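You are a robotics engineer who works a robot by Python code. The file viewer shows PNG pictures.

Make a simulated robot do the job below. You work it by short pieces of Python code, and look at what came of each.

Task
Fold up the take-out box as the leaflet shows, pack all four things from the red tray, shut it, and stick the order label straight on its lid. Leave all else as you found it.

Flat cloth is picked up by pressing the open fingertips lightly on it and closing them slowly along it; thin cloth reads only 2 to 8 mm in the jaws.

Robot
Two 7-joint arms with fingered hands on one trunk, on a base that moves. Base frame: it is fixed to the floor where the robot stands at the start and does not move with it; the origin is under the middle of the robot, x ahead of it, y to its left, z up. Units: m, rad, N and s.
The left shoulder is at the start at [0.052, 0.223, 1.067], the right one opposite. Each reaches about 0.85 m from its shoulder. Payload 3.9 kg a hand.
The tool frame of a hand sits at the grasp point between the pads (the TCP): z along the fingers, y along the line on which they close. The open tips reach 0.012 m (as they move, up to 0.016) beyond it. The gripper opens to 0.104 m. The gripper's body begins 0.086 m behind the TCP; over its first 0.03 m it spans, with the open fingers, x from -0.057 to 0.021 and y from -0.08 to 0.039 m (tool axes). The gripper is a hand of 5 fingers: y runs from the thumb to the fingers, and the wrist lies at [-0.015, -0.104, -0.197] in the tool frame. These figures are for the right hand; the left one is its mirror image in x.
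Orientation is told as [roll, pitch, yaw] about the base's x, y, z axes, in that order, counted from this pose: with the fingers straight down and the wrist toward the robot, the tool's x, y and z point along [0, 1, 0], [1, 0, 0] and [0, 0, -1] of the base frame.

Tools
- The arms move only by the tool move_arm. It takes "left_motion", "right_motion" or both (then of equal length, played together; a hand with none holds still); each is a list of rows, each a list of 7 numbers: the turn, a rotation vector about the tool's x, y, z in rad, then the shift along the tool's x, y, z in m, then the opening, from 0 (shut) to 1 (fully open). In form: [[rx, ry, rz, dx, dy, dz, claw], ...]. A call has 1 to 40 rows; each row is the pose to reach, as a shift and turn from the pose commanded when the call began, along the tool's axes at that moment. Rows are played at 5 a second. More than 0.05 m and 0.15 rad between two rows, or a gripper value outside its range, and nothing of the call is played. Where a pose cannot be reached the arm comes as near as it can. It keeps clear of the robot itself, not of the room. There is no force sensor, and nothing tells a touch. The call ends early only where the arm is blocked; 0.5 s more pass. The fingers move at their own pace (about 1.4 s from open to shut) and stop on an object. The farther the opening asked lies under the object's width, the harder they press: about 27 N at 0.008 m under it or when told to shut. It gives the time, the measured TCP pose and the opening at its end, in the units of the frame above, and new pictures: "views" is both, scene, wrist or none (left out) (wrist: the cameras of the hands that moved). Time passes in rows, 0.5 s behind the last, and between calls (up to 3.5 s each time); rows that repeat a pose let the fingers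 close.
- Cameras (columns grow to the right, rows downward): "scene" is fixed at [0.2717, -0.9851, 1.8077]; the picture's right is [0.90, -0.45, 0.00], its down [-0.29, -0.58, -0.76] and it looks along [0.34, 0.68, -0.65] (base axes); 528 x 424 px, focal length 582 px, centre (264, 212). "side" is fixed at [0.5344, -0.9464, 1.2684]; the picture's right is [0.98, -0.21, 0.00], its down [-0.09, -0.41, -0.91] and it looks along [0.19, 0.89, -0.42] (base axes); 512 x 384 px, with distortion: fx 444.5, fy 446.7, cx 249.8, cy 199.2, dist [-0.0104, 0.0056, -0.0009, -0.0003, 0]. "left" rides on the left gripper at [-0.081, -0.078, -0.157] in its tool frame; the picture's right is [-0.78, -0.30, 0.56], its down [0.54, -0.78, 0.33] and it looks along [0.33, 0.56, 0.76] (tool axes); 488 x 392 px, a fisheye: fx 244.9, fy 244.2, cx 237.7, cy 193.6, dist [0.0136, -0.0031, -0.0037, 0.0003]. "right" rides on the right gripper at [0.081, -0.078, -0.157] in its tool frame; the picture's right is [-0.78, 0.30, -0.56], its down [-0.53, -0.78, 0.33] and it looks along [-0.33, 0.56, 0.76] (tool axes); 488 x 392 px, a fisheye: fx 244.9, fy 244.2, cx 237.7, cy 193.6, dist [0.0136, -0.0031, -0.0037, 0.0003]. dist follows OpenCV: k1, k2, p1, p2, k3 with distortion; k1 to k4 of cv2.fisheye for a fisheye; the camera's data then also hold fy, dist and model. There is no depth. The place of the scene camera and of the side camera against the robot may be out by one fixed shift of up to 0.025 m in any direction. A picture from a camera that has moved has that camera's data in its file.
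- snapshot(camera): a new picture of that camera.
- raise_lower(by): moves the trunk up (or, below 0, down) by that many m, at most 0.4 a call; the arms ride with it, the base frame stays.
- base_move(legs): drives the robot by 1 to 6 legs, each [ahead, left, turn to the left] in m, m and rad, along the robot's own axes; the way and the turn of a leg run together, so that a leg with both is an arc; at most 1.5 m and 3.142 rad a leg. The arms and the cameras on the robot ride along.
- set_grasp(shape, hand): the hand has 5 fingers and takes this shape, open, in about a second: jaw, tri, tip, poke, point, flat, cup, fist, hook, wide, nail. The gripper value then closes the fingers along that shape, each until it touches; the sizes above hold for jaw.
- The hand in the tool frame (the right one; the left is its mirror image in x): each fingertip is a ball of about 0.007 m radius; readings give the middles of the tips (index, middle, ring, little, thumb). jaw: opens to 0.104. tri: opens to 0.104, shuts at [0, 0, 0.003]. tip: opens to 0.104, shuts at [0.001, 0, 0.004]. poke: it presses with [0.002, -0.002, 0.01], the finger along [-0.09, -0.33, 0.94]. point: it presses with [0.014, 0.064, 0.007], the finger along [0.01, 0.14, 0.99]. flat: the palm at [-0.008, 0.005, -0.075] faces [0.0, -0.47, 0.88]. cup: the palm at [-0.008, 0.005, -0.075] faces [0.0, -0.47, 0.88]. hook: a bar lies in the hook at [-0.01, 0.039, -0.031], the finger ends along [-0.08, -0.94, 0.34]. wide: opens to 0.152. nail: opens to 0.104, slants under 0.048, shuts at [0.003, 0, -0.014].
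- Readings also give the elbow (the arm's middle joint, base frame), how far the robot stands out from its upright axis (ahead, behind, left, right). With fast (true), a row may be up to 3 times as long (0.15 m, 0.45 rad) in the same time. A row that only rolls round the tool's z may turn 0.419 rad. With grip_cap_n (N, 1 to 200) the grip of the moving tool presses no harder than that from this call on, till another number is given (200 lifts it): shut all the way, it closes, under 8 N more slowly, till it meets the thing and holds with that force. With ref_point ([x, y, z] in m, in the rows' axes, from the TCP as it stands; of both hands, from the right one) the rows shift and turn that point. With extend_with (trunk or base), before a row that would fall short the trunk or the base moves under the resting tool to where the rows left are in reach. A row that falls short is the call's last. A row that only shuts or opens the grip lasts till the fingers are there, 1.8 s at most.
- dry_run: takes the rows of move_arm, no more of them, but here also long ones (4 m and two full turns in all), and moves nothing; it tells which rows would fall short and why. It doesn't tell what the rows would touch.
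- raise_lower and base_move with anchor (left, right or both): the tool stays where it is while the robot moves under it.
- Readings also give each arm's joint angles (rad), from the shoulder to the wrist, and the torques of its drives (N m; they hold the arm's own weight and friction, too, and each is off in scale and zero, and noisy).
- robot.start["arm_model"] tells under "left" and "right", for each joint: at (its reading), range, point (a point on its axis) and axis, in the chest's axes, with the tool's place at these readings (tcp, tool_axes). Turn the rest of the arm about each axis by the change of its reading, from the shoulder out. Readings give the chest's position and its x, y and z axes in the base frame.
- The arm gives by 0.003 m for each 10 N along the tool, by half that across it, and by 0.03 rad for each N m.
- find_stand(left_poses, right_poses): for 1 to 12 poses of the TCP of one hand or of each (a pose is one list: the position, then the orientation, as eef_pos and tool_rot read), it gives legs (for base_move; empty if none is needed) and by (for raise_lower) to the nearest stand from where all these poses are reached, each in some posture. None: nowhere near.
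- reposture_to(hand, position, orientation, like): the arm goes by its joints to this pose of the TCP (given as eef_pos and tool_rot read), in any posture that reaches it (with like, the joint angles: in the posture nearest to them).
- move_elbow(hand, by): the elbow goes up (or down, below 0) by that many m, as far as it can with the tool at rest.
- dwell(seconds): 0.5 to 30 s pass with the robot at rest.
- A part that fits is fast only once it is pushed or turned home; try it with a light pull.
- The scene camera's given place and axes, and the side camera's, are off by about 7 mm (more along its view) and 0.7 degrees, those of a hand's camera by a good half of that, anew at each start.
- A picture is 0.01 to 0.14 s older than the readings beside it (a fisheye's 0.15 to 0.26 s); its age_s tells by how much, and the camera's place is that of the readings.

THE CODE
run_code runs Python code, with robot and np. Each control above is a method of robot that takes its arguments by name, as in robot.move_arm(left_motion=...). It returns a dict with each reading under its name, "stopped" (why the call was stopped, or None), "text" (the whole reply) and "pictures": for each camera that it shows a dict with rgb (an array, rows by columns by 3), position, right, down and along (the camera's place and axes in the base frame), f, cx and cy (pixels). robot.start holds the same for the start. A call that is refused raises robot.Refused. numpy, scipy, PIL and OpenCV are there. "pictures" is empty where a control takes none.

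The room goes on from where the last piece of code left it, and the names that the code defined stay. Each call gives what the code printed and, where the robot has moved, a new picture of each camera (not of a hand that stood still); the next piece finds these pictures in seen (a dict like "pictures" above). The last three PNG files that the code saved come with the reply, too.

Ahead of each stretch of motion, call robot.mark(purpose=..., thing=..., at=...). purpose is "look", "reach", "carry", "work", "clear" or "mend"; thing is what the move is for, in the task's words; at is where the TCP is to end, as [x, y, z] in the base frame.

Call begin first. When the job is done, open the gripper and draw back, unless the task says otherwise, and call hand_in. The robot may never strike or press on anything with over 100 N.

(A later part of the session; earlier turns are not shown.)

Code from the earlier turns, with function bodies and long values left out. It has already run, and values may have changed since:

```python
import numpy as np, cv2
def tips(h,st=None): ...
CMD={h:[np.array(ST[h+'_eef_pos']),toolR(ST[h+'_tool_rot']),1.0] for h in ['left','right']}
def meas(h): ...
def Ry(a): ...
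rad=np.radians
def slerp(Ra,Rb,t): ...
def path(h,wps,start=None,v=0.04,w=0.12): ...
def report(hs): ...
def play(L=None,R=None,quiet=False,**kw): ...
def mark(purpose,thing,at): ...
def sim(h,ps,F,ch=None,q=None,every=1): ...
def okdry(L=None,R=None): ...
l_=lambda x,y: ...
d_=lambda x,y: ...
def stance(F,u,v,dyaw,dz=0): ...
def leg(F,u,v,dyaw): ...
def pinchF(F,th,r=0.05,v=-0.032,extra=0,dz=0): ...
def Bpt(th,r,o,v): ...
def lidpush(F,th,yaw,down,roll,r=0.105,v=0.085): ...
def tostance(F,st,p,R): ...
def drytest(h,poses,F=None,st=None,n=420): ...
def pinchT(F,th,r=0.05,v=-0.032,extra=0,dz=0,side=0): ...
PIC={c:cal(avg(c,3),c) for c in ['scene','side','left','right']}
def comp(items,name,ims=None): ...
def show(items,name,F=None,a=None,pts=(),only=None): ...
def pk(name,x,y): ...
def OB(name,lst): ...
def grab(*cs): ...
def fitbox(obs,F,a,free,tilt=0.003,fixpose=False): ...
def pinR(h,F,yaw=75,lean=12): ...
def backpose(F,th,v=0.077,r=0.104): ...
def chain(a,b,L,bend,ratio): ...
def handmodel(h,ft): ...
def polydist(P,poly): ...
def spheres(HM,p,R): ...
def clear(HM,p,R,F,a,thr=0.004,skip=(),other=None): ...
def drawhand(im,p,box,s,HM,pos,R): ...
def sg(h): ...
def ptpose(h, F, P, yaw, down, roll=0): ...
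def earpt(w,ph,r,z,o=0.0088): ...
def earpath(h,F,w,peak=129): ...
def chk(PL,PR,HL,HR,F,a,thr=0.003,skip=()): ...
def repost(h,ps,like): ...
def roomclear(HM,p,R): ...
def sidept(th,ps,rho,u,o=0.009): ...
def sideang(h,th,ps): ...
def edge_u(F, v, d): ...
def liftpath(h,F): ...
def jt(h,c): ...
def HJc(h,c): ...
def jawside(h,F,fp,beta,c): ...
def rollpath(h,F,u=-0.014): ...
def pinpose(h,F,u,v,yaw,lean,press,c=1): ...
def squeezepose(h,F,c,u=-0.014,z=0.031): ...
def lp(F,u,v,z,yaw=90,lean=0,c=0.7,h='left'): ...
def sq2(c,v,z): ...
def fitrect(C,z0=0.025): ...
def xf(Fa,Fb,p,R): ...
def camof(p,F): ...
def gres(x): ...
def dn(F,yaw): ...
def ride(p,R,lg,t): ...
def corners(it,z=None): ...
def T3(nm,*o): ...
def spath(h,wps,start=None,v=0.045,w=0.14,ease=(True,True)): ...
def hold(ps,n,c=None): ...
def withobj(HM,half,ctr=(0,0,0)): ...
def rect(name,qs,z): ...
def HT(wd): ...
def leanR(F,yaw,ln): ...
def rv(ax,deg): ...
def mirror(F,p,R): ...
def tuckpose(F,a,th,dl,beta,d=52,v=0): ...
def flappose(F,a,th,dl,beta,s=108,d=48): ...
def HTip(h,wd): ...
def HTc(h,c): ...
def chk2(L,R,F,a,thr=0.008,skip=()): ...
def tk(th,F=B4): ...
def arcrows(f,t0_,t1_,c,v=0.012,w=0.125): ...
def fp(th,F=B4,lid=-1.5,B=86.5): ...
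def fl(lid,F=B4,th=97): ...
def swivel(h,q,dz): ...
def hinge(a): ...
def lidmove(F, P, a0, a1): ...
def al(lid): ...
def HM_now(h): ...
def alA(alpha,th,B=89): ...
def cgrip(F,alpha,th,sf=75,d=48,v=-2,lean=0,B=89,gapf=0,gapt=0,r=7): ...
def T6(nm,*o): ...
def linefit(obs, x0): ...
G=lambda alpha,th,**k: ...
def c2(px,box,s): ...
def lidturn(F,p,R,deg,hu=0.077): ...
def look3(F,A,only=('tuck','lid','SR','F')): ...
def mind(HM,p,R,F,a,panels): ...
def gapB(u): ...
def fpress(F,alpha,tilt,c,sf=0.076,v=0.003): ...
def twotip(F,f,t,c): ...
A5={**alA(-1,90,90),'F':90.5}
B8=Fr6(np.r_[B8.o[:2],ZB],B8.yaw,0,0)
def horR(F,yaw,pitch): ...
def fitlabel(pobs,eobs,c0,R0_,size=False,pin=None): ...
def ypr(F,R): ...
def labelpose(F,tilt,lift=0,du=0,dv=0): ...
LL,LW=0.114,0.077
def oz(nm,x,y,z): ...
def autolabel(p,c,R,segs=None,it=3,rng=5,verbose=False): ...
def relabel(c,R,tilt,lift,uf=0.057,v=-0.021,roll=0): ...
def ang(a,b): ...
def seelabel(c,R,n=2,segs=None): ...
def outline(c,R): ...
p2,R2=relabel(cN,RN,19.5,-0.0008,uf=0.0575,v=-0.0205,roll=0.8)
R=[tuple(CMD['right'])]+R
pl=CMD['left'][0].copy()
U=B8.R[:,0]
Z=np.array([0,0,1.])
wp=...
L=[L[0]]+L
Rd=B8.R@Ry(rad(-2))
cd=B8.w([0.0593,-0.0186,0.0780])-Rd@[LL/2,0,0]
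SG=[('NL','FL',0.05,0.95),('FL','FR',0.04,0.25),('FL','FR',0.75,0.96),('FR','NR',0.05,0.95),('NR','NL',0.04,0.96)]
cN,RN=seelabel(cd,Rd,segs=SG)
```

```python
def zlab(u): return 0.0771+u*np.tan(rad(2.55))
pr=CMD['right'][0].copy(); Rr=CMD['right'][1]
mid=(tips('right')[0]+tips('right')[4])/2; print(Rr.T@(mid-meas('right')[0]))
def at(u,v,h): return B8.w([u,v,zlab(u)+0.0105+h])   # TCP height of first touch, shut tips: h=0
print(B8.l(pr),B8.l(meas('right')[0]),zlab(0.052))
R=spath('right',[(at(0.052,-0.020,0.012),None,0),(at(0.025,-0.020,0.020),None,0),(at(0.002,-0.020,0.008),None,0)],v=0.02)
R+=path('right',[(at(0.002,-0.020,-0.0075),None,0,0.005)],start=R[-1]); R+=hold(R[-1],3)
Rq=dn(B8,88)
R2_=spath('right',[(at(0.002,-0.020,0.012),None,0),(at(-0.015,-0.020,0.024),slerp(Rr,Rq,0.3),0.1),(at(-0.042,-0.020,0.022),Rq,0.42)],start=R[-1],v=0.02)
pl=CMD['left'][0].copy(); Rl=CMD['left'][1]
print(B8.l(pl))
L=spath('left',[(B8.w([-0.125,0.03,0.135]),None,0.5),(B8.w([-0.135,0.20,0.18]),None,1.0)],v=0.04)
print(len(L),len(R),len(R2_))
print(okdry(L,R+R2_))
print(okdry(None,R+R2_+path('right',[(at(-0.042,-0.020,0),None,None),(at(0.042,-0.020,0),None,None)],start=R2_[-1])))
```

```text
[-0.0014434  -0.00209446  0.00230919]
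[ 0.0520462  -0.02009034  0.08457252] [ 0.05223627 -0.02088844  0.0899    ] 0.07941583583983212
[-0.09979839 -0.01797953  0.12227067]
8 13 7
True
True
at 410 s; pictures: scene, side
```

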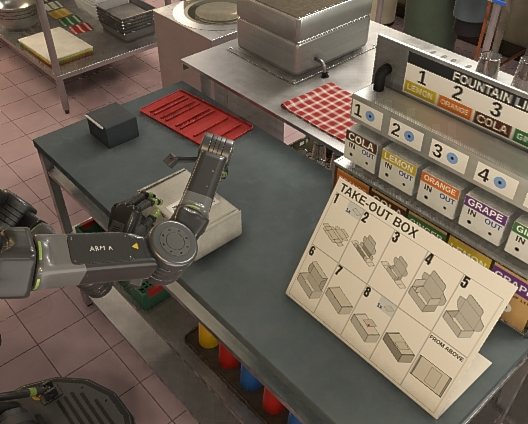

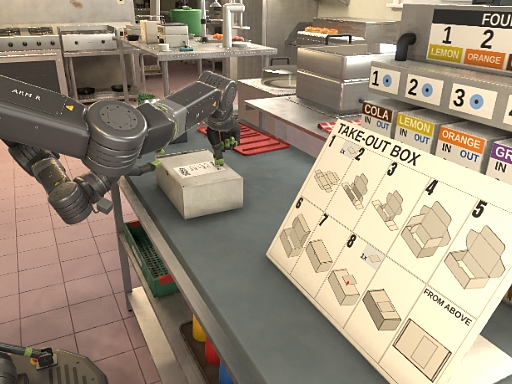

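```python
print(roomclear(HT(0.1),L[-1][0],L[-1][1]),[clear(HT(c_*0.104),p_,R_,B8,A5,0.008) for p_,R_,c_ in L])
R=R[:-1]
mark('work','order label',R[-1][0])
play(L,R)
print((np.array([B8.l(t) for t in tips('right')]))[[0,4]].round(4))
SG=[('NL','FL',0.05,0.7),('FR','NR',0.4,0.95),('NR','NL',0.04,0.96)]
cN2,RN2=seelabel(cN,RN,segs=SG,n=1)
grab('side','left')
show([('right',(80,60,380,392),3)],'a.png')
show([('side',(135,120,265,225),8)],'b.png')
```

```text
(np.float64(0.506), np.float64(0.274)) [{}, {}, {}, {}, {}, {}, {}, {}]
left pos [0.4432 0.2817 0.9713] err mm [-1.3 -1.4 -1.2] rot err [-0.001 -0.002 -0.   ] w 0.1004 q [ 0.4   0.73 -1.28  2.18 -1.43 -1.67  1.6 ]
right pos [0.632  0.1037 0.8802] err mm [-0.3 -0.9  7.5] rot err [ 0.003 -0.002 -0.003] w 0.0002 q [ 1.13  0.38 -1.09  1.36  1.22 -1.1  -0.25]
[[-0.001  -0.0204  0.0848]
 [ 0.006  -0.0286  0.0861]]
[ 0.001  -0.0198  0.0759] [ 0.4 -1.9 -0.5] 0.21 28 FR [ 0.0582 -0.0579  0.0781] FL [0.0577 0.0191 0.0775]
at 414 s; pictures: scene, right, left, side, a.png, b.png
```

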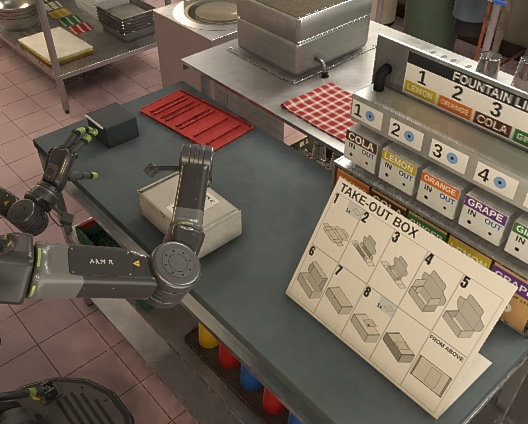

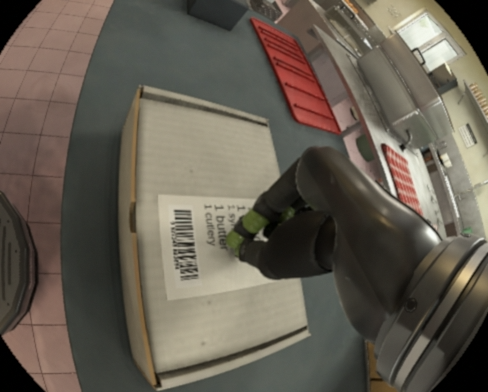

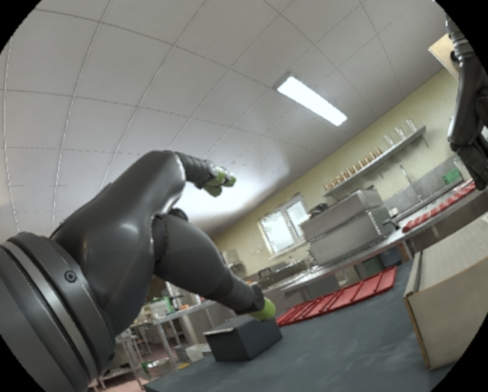

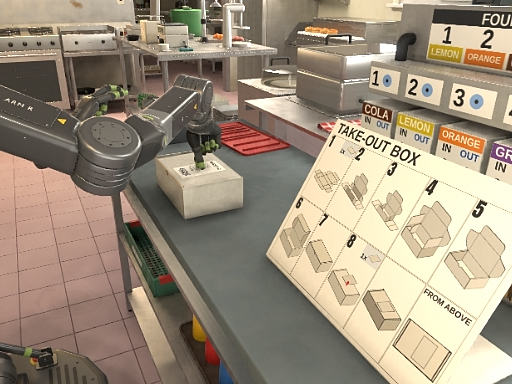

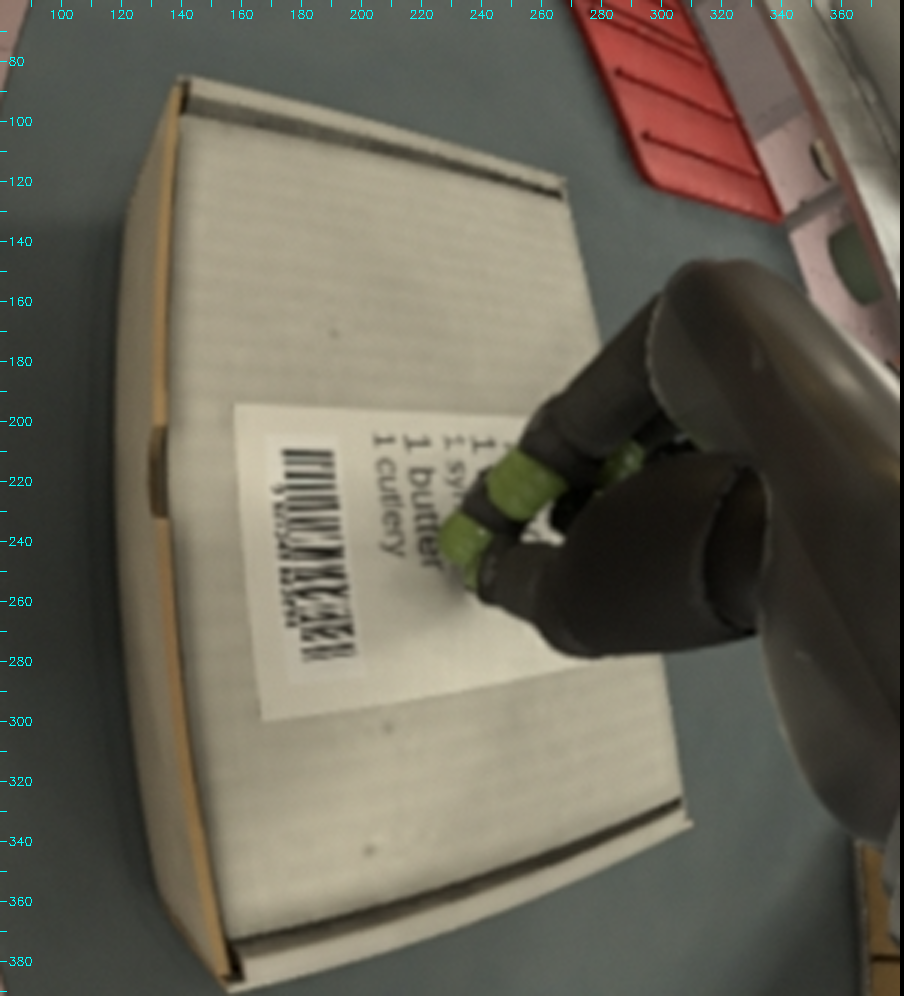

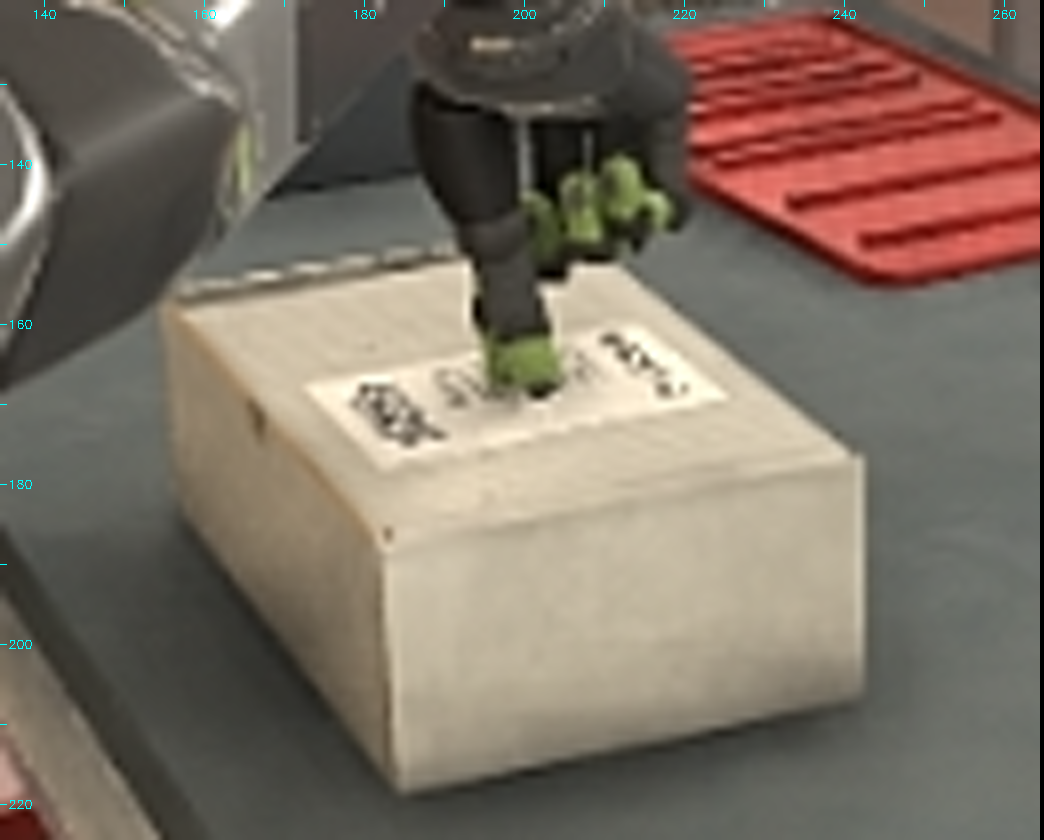

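```python
R2_=spath('right',[(at(0.002,-0.020,0.012),None,0),(at(-0.015,-0.020,0.022),slerp(Rr,Rq,0.3),0.1),(at(-0.042,-0.020,0.018),Rq,0.42)],v=0.02)
mark('work','order label',R2_[-1][0])
play(None,R2_)
print((np.array([B8.l(t) for t in tips('right')])).round(4), B8.l(meas('right')[0]),zlab(-0.042))
```

```text
right pos [0.5906 0.092  0.8973] err mm [ 0.8 -1.5  1.1] rot err [ 0.004  0.003 -0.001] w 0.0435 q [ 1.15  0.39 -1.06  1.35  1.52 -1.29 -0.77]
[[-0.0401  0.0074  0.1013]
 [-0.0329 -0.0269  0.1522]
 [-0.0164 -0.0296  0.1609]
 [-0.0052 -0.0322  0.1665]
 [-0.0425 -0.0518  0.1018]] [-0.04156264 -0.02167255  0.1048    ] 0.07522951720628944
at 417 s; pictures: scene, right, side
```

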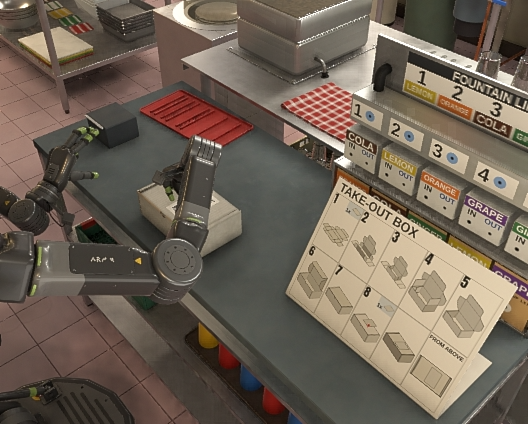

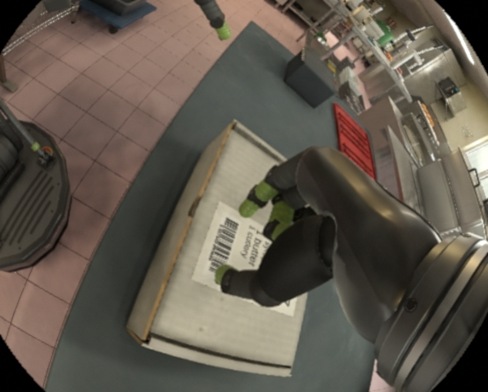

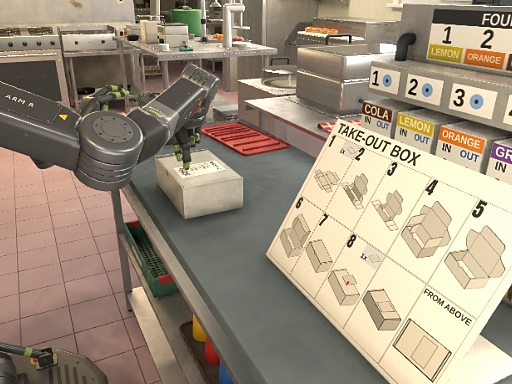

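```python
v0=-0.0188
R=path('right',[(at(-0.043,v0,0.004),None,None,0.008),(at(-0.043,v0,-0.007),None,None,0.0055)]); R+=hold(R[-1],3)
R+=spath('right',[(at(-0.043,v0,0.010),None,None),(at(0.0,v0,0.022),None,None),(at(0.042,v0,0.011),None,None),(at(0.043,v0,0.004),None,None)],start=R[-1],v=0.022)
R+=path('right',[(at(0.043,v0,-0.007),None,None,0.0055)],start=R[-1]); R+=hold(R[-1],3)
pEnd=B8.w([0.0,-0.11,0.225])
Rout=spath('right',[(at(0.043,v0,0.02),None,None),(B8.w([0.035,-0.04,0.15]),slerp(Rq,Rr,0.4),0.7),(pEnd,Rr,1.0)],start=R[-1],v=0.04)
print(len(R),len(Rout),okdry(None,R+Rout))
q=sim('right',R+Rout,B8,every=6)
```

```text
19 7 True
0 e0.000 [ 1.14  0.37 -1.07  1.33  1.51 -1.27 -0.78] tcp [-0.042 -0.019  0.097] wr [-0.031 -0.124  0.294] el [-0.255 -0.324  0.25 ]
6 e0.000 [ 1.12  0.37 -1.08  1.32  1.5  -1.25 -0.8 ] tcp [-0.043 -0.019  0.079] wr [-0.032 -0.124  0.276] el [-0.258 -0.322  0.242]
12 e0.000 [ 1.29  0.13 -1.05  0.73  1.58 -1.32 -1.11] tcp [ 0.042 -0.019  0.099] wr [ 0.054 -0.124  0.296] el [-0.223 -0.248  0.288]
18 e0.000 [ 1.27  0.12 -1.05  0.7   1.57 -1.3  -1.15] tcp [ 0.043 -0.019  0.083] wr [ 0.054 -0.124  0.28 ] el [-0.224 -0.243  0.282]
24 e0.000 [ 1.34  0.55 -1.01  1.42  1.46 -1.32 -0.32] tcp [ 0.004 -0.103  0.219] wr [-0.034 -0.201  0.416] el [-0.258 -0.377  0.314]
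25 e0.000 [ 1.34  0.58 -1.    1.45  1.46 -1.33 -0.29] tcp [-0.    -0.11   0.225] wr [-0.04  -0.208  0.422] el [-0.262 -0.384  0.316]
at 417 s; pictures: scene, side
```

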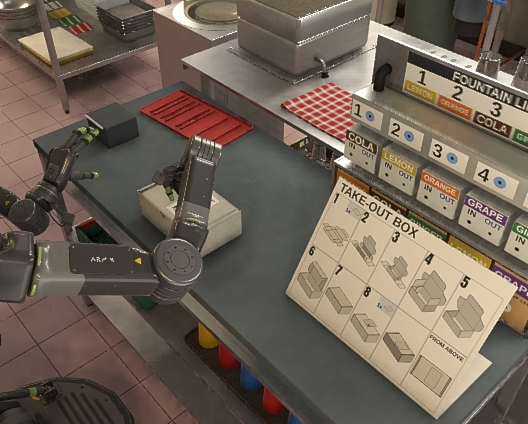

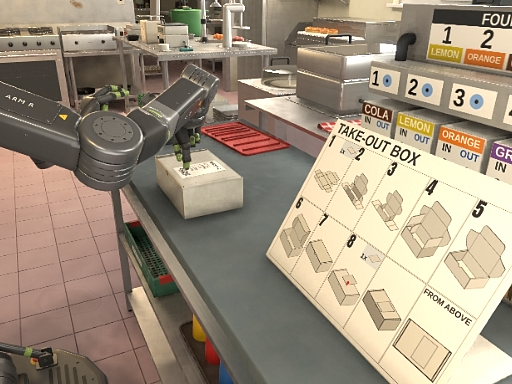

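```python
mark('work','order label',R[-1][0])
r=play(None,R)
print((np.array([B8.l(t) for t in tips('right')]))[[0,4]].round(4))
if not r.get('stopped'):
    mark('clear','order label',pEnd)
    play(None,Rout)
SG=[('NL','FL',0.05,0.95),('FL','FR',0.05,0.95),('FR','NR',0.05,0.95),('NR','NL',0.04,0.96)]
cN3,RN3=seelabel(cN,RN,segs=SG,n=2)
grab()
show([('right',(30,60,270,300),4)],'a.png')
show([('side',(135,120,265,225),6),('scene',(125,155,255,270),6)],'b.png')
show([('left',(0,0,488,392),2)],'c.png')
```

```text
right pos [0.6727 0.116  0.8828] err mm [ 1.  -0.   7.8] rot err [ 0.007 -0.    -0.001] w 0.045 q [ 1.27  0.13 -1.02  0.72  1.56 -1.32 -1.14]
[[ 0.0454  0.01    0.0869]
 [ 0.0423 -0.0496  0.0868]]
right pos [0.6531 0.0149 1.0172] err mm [ 0.1 -2.  -0.3] rot err [-0.002 -0.    -0.001] w 0.0996 q [ 1.34  0.58 -1.    1.46  1.46 -1.34 -0.29]
[ 0.0001 -0.0208  0.0754] [-0.1 -2.8 -2. ] 0.17 48 FR [ 0.0569 -0.0595  0.0795] FL [0.0572 0.0175 0.0769]
[ 0.0002 -0.0208  0.0754] [-0.1 -2.8 -1.7] 0.18 48 FR [ 0.0569 -0.0594  0.0793] FL [0.0572 0.0175 0.077 ]
at 423 s; pictures: scene, right, side, a.png, b.png, c.png
```

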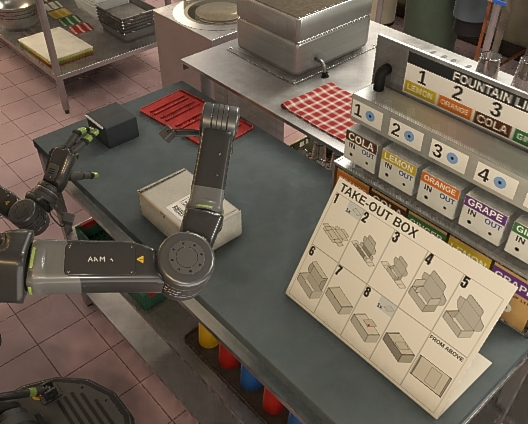

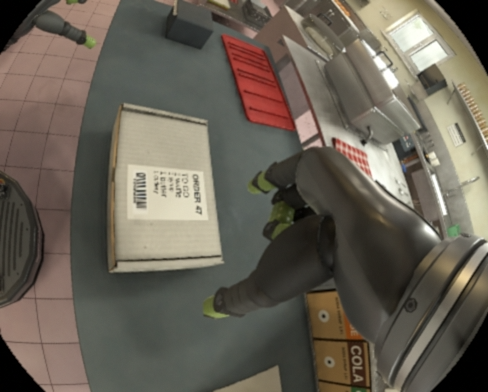

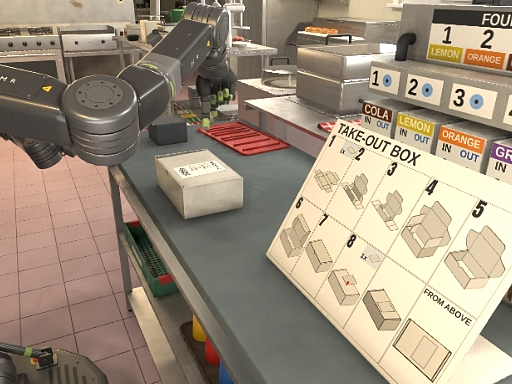

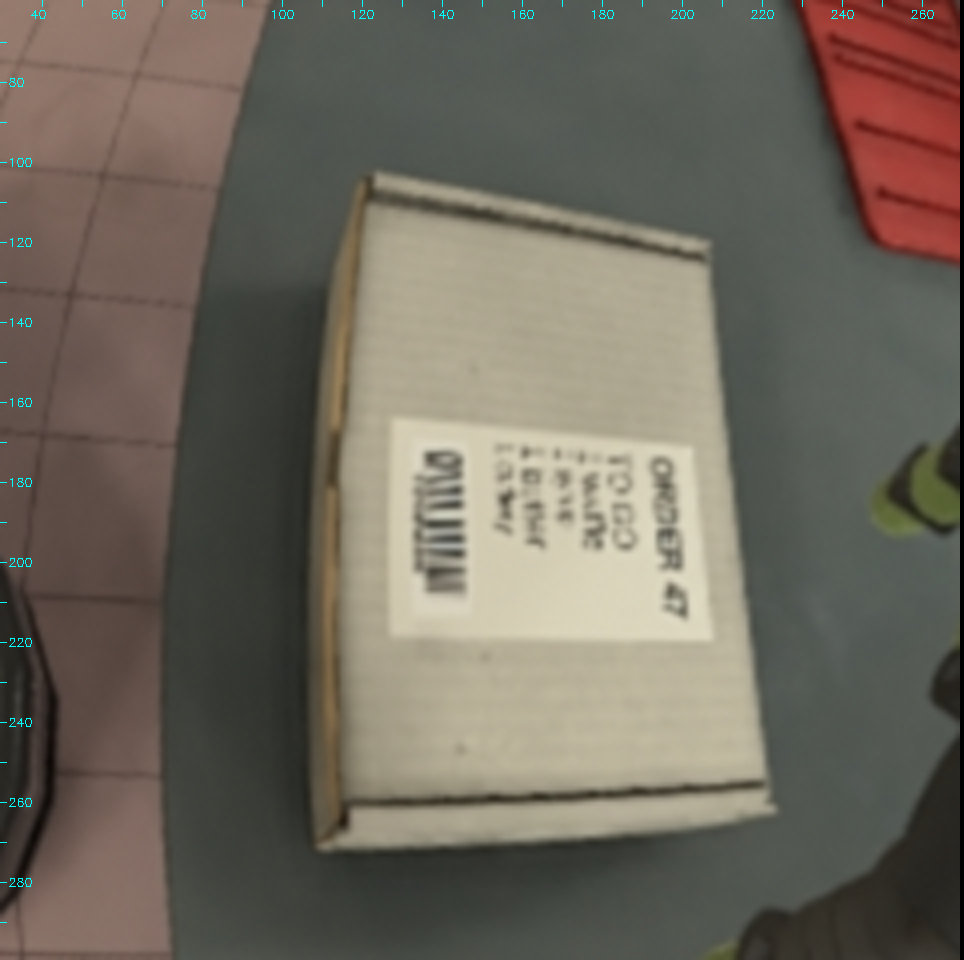

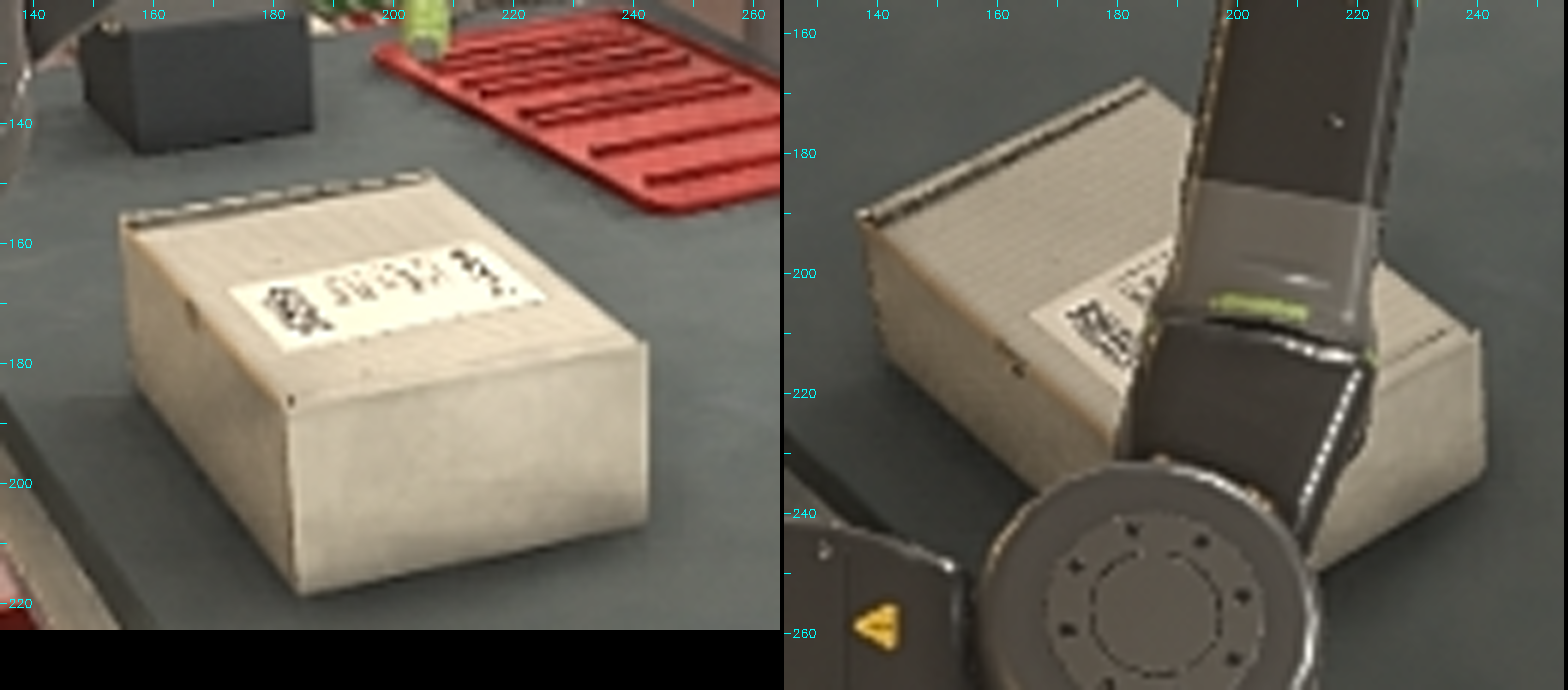

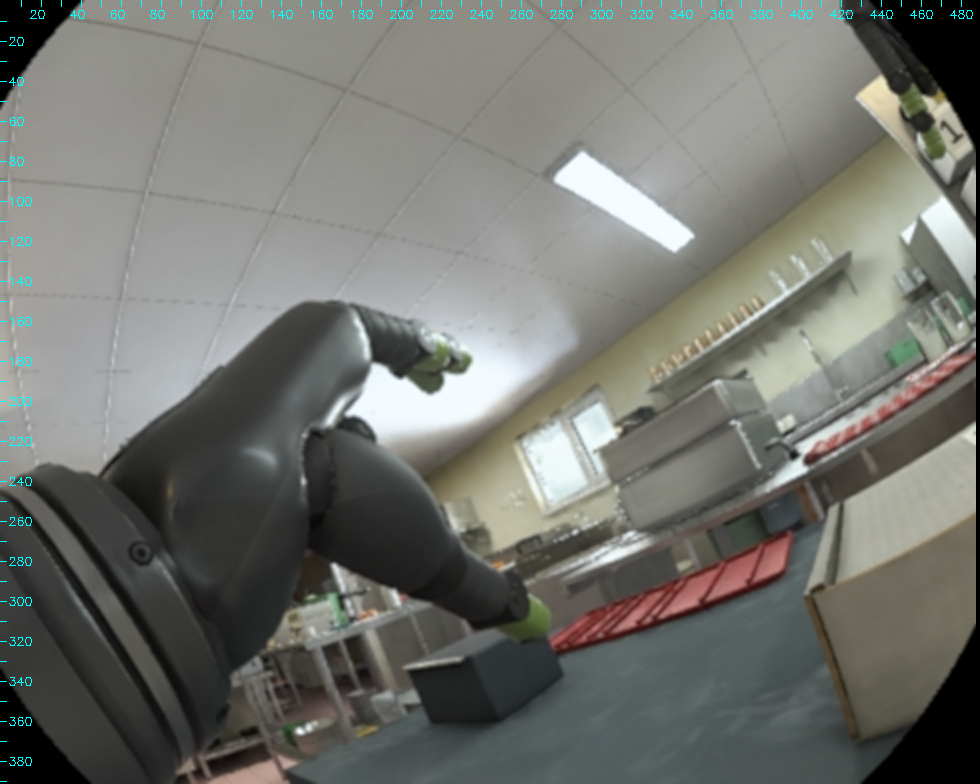

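```python
from PIL import Image
S=robot.start['pictures']
top=np.hstack([np.asarray(S['scene']['rgb']),np.asarray(PIC['scene']['rgb'])])
bot=np.hstack([np.asarray(S['side']['rgb']),np.asarray(PIC['side']['rgb'])]); bot=np.pad(bot,((0,0),(0,top.shape[1]-bot.shape[1]),(0,0)))
Image.fromarray(np.vstack([top,bot]).astype(np.uint8)).resize((1584,1212),Image.LANCZOS).save('cmp.png')
```

```text
at 423 s; pictures: cmp.png
```

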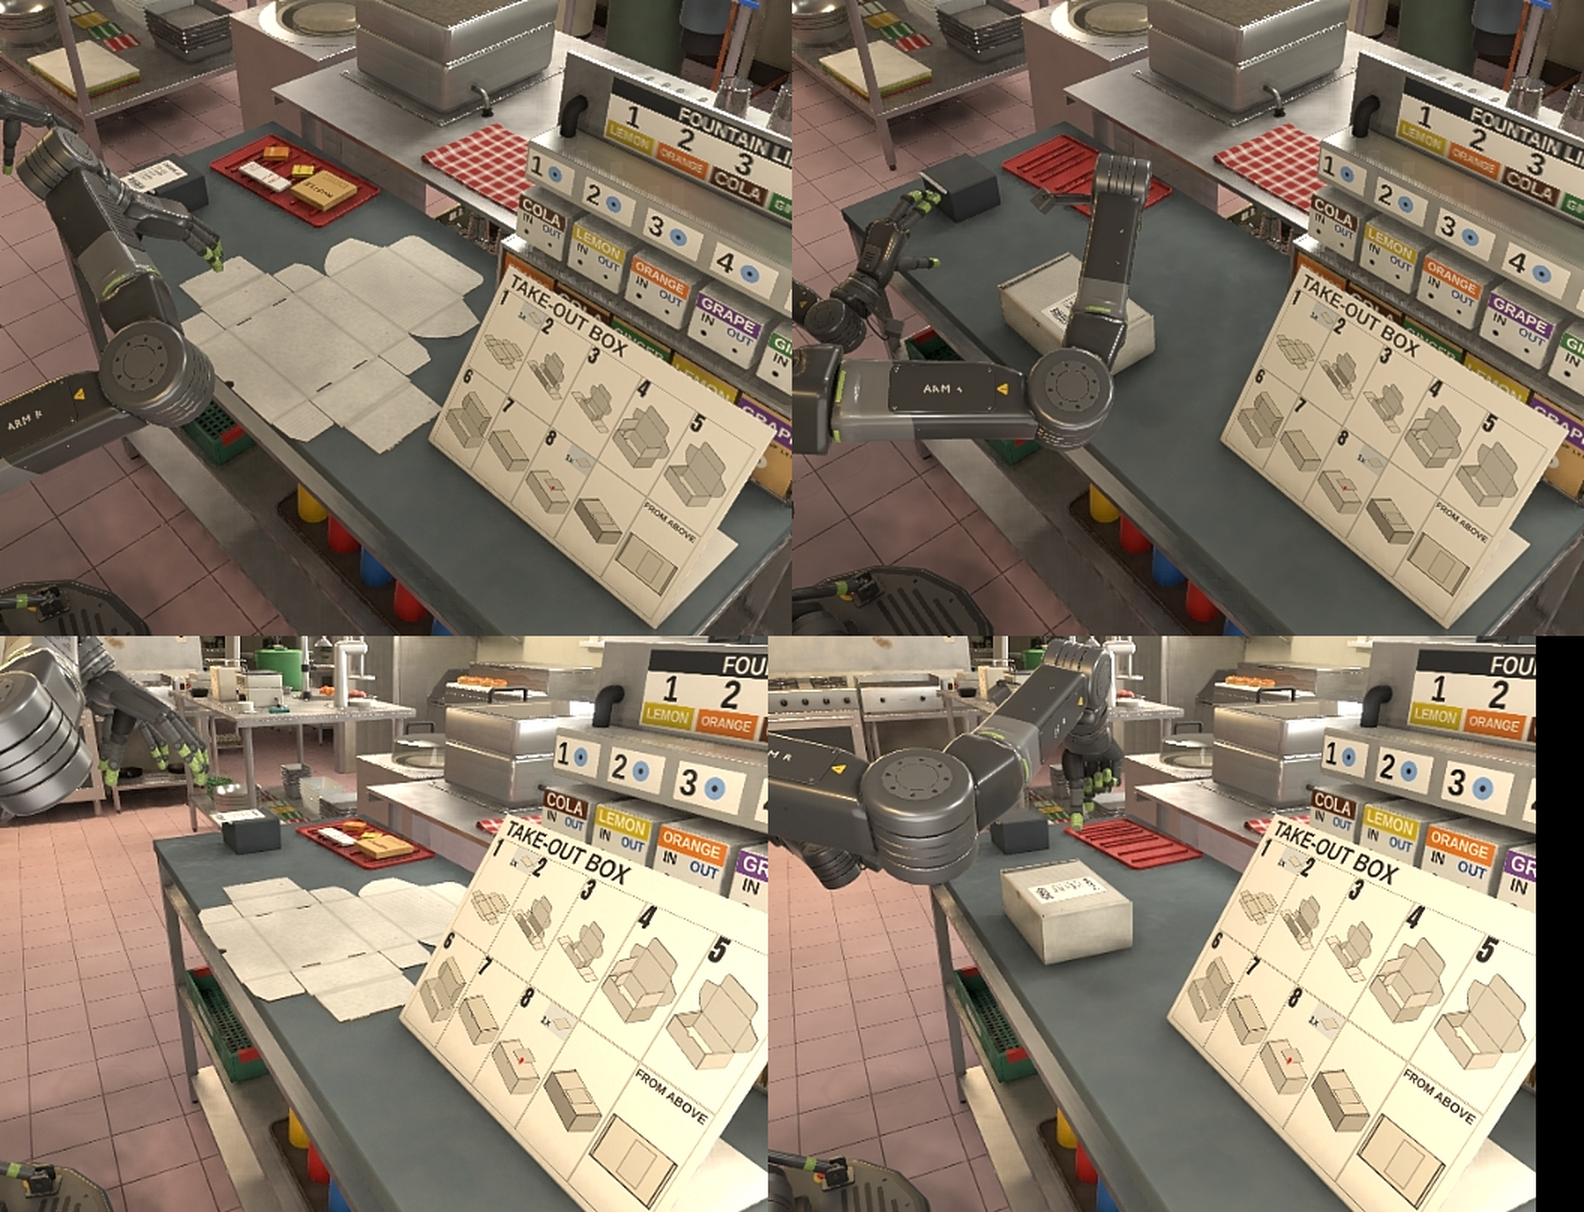

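Request:
hand_in()

```text
Handed in.
```

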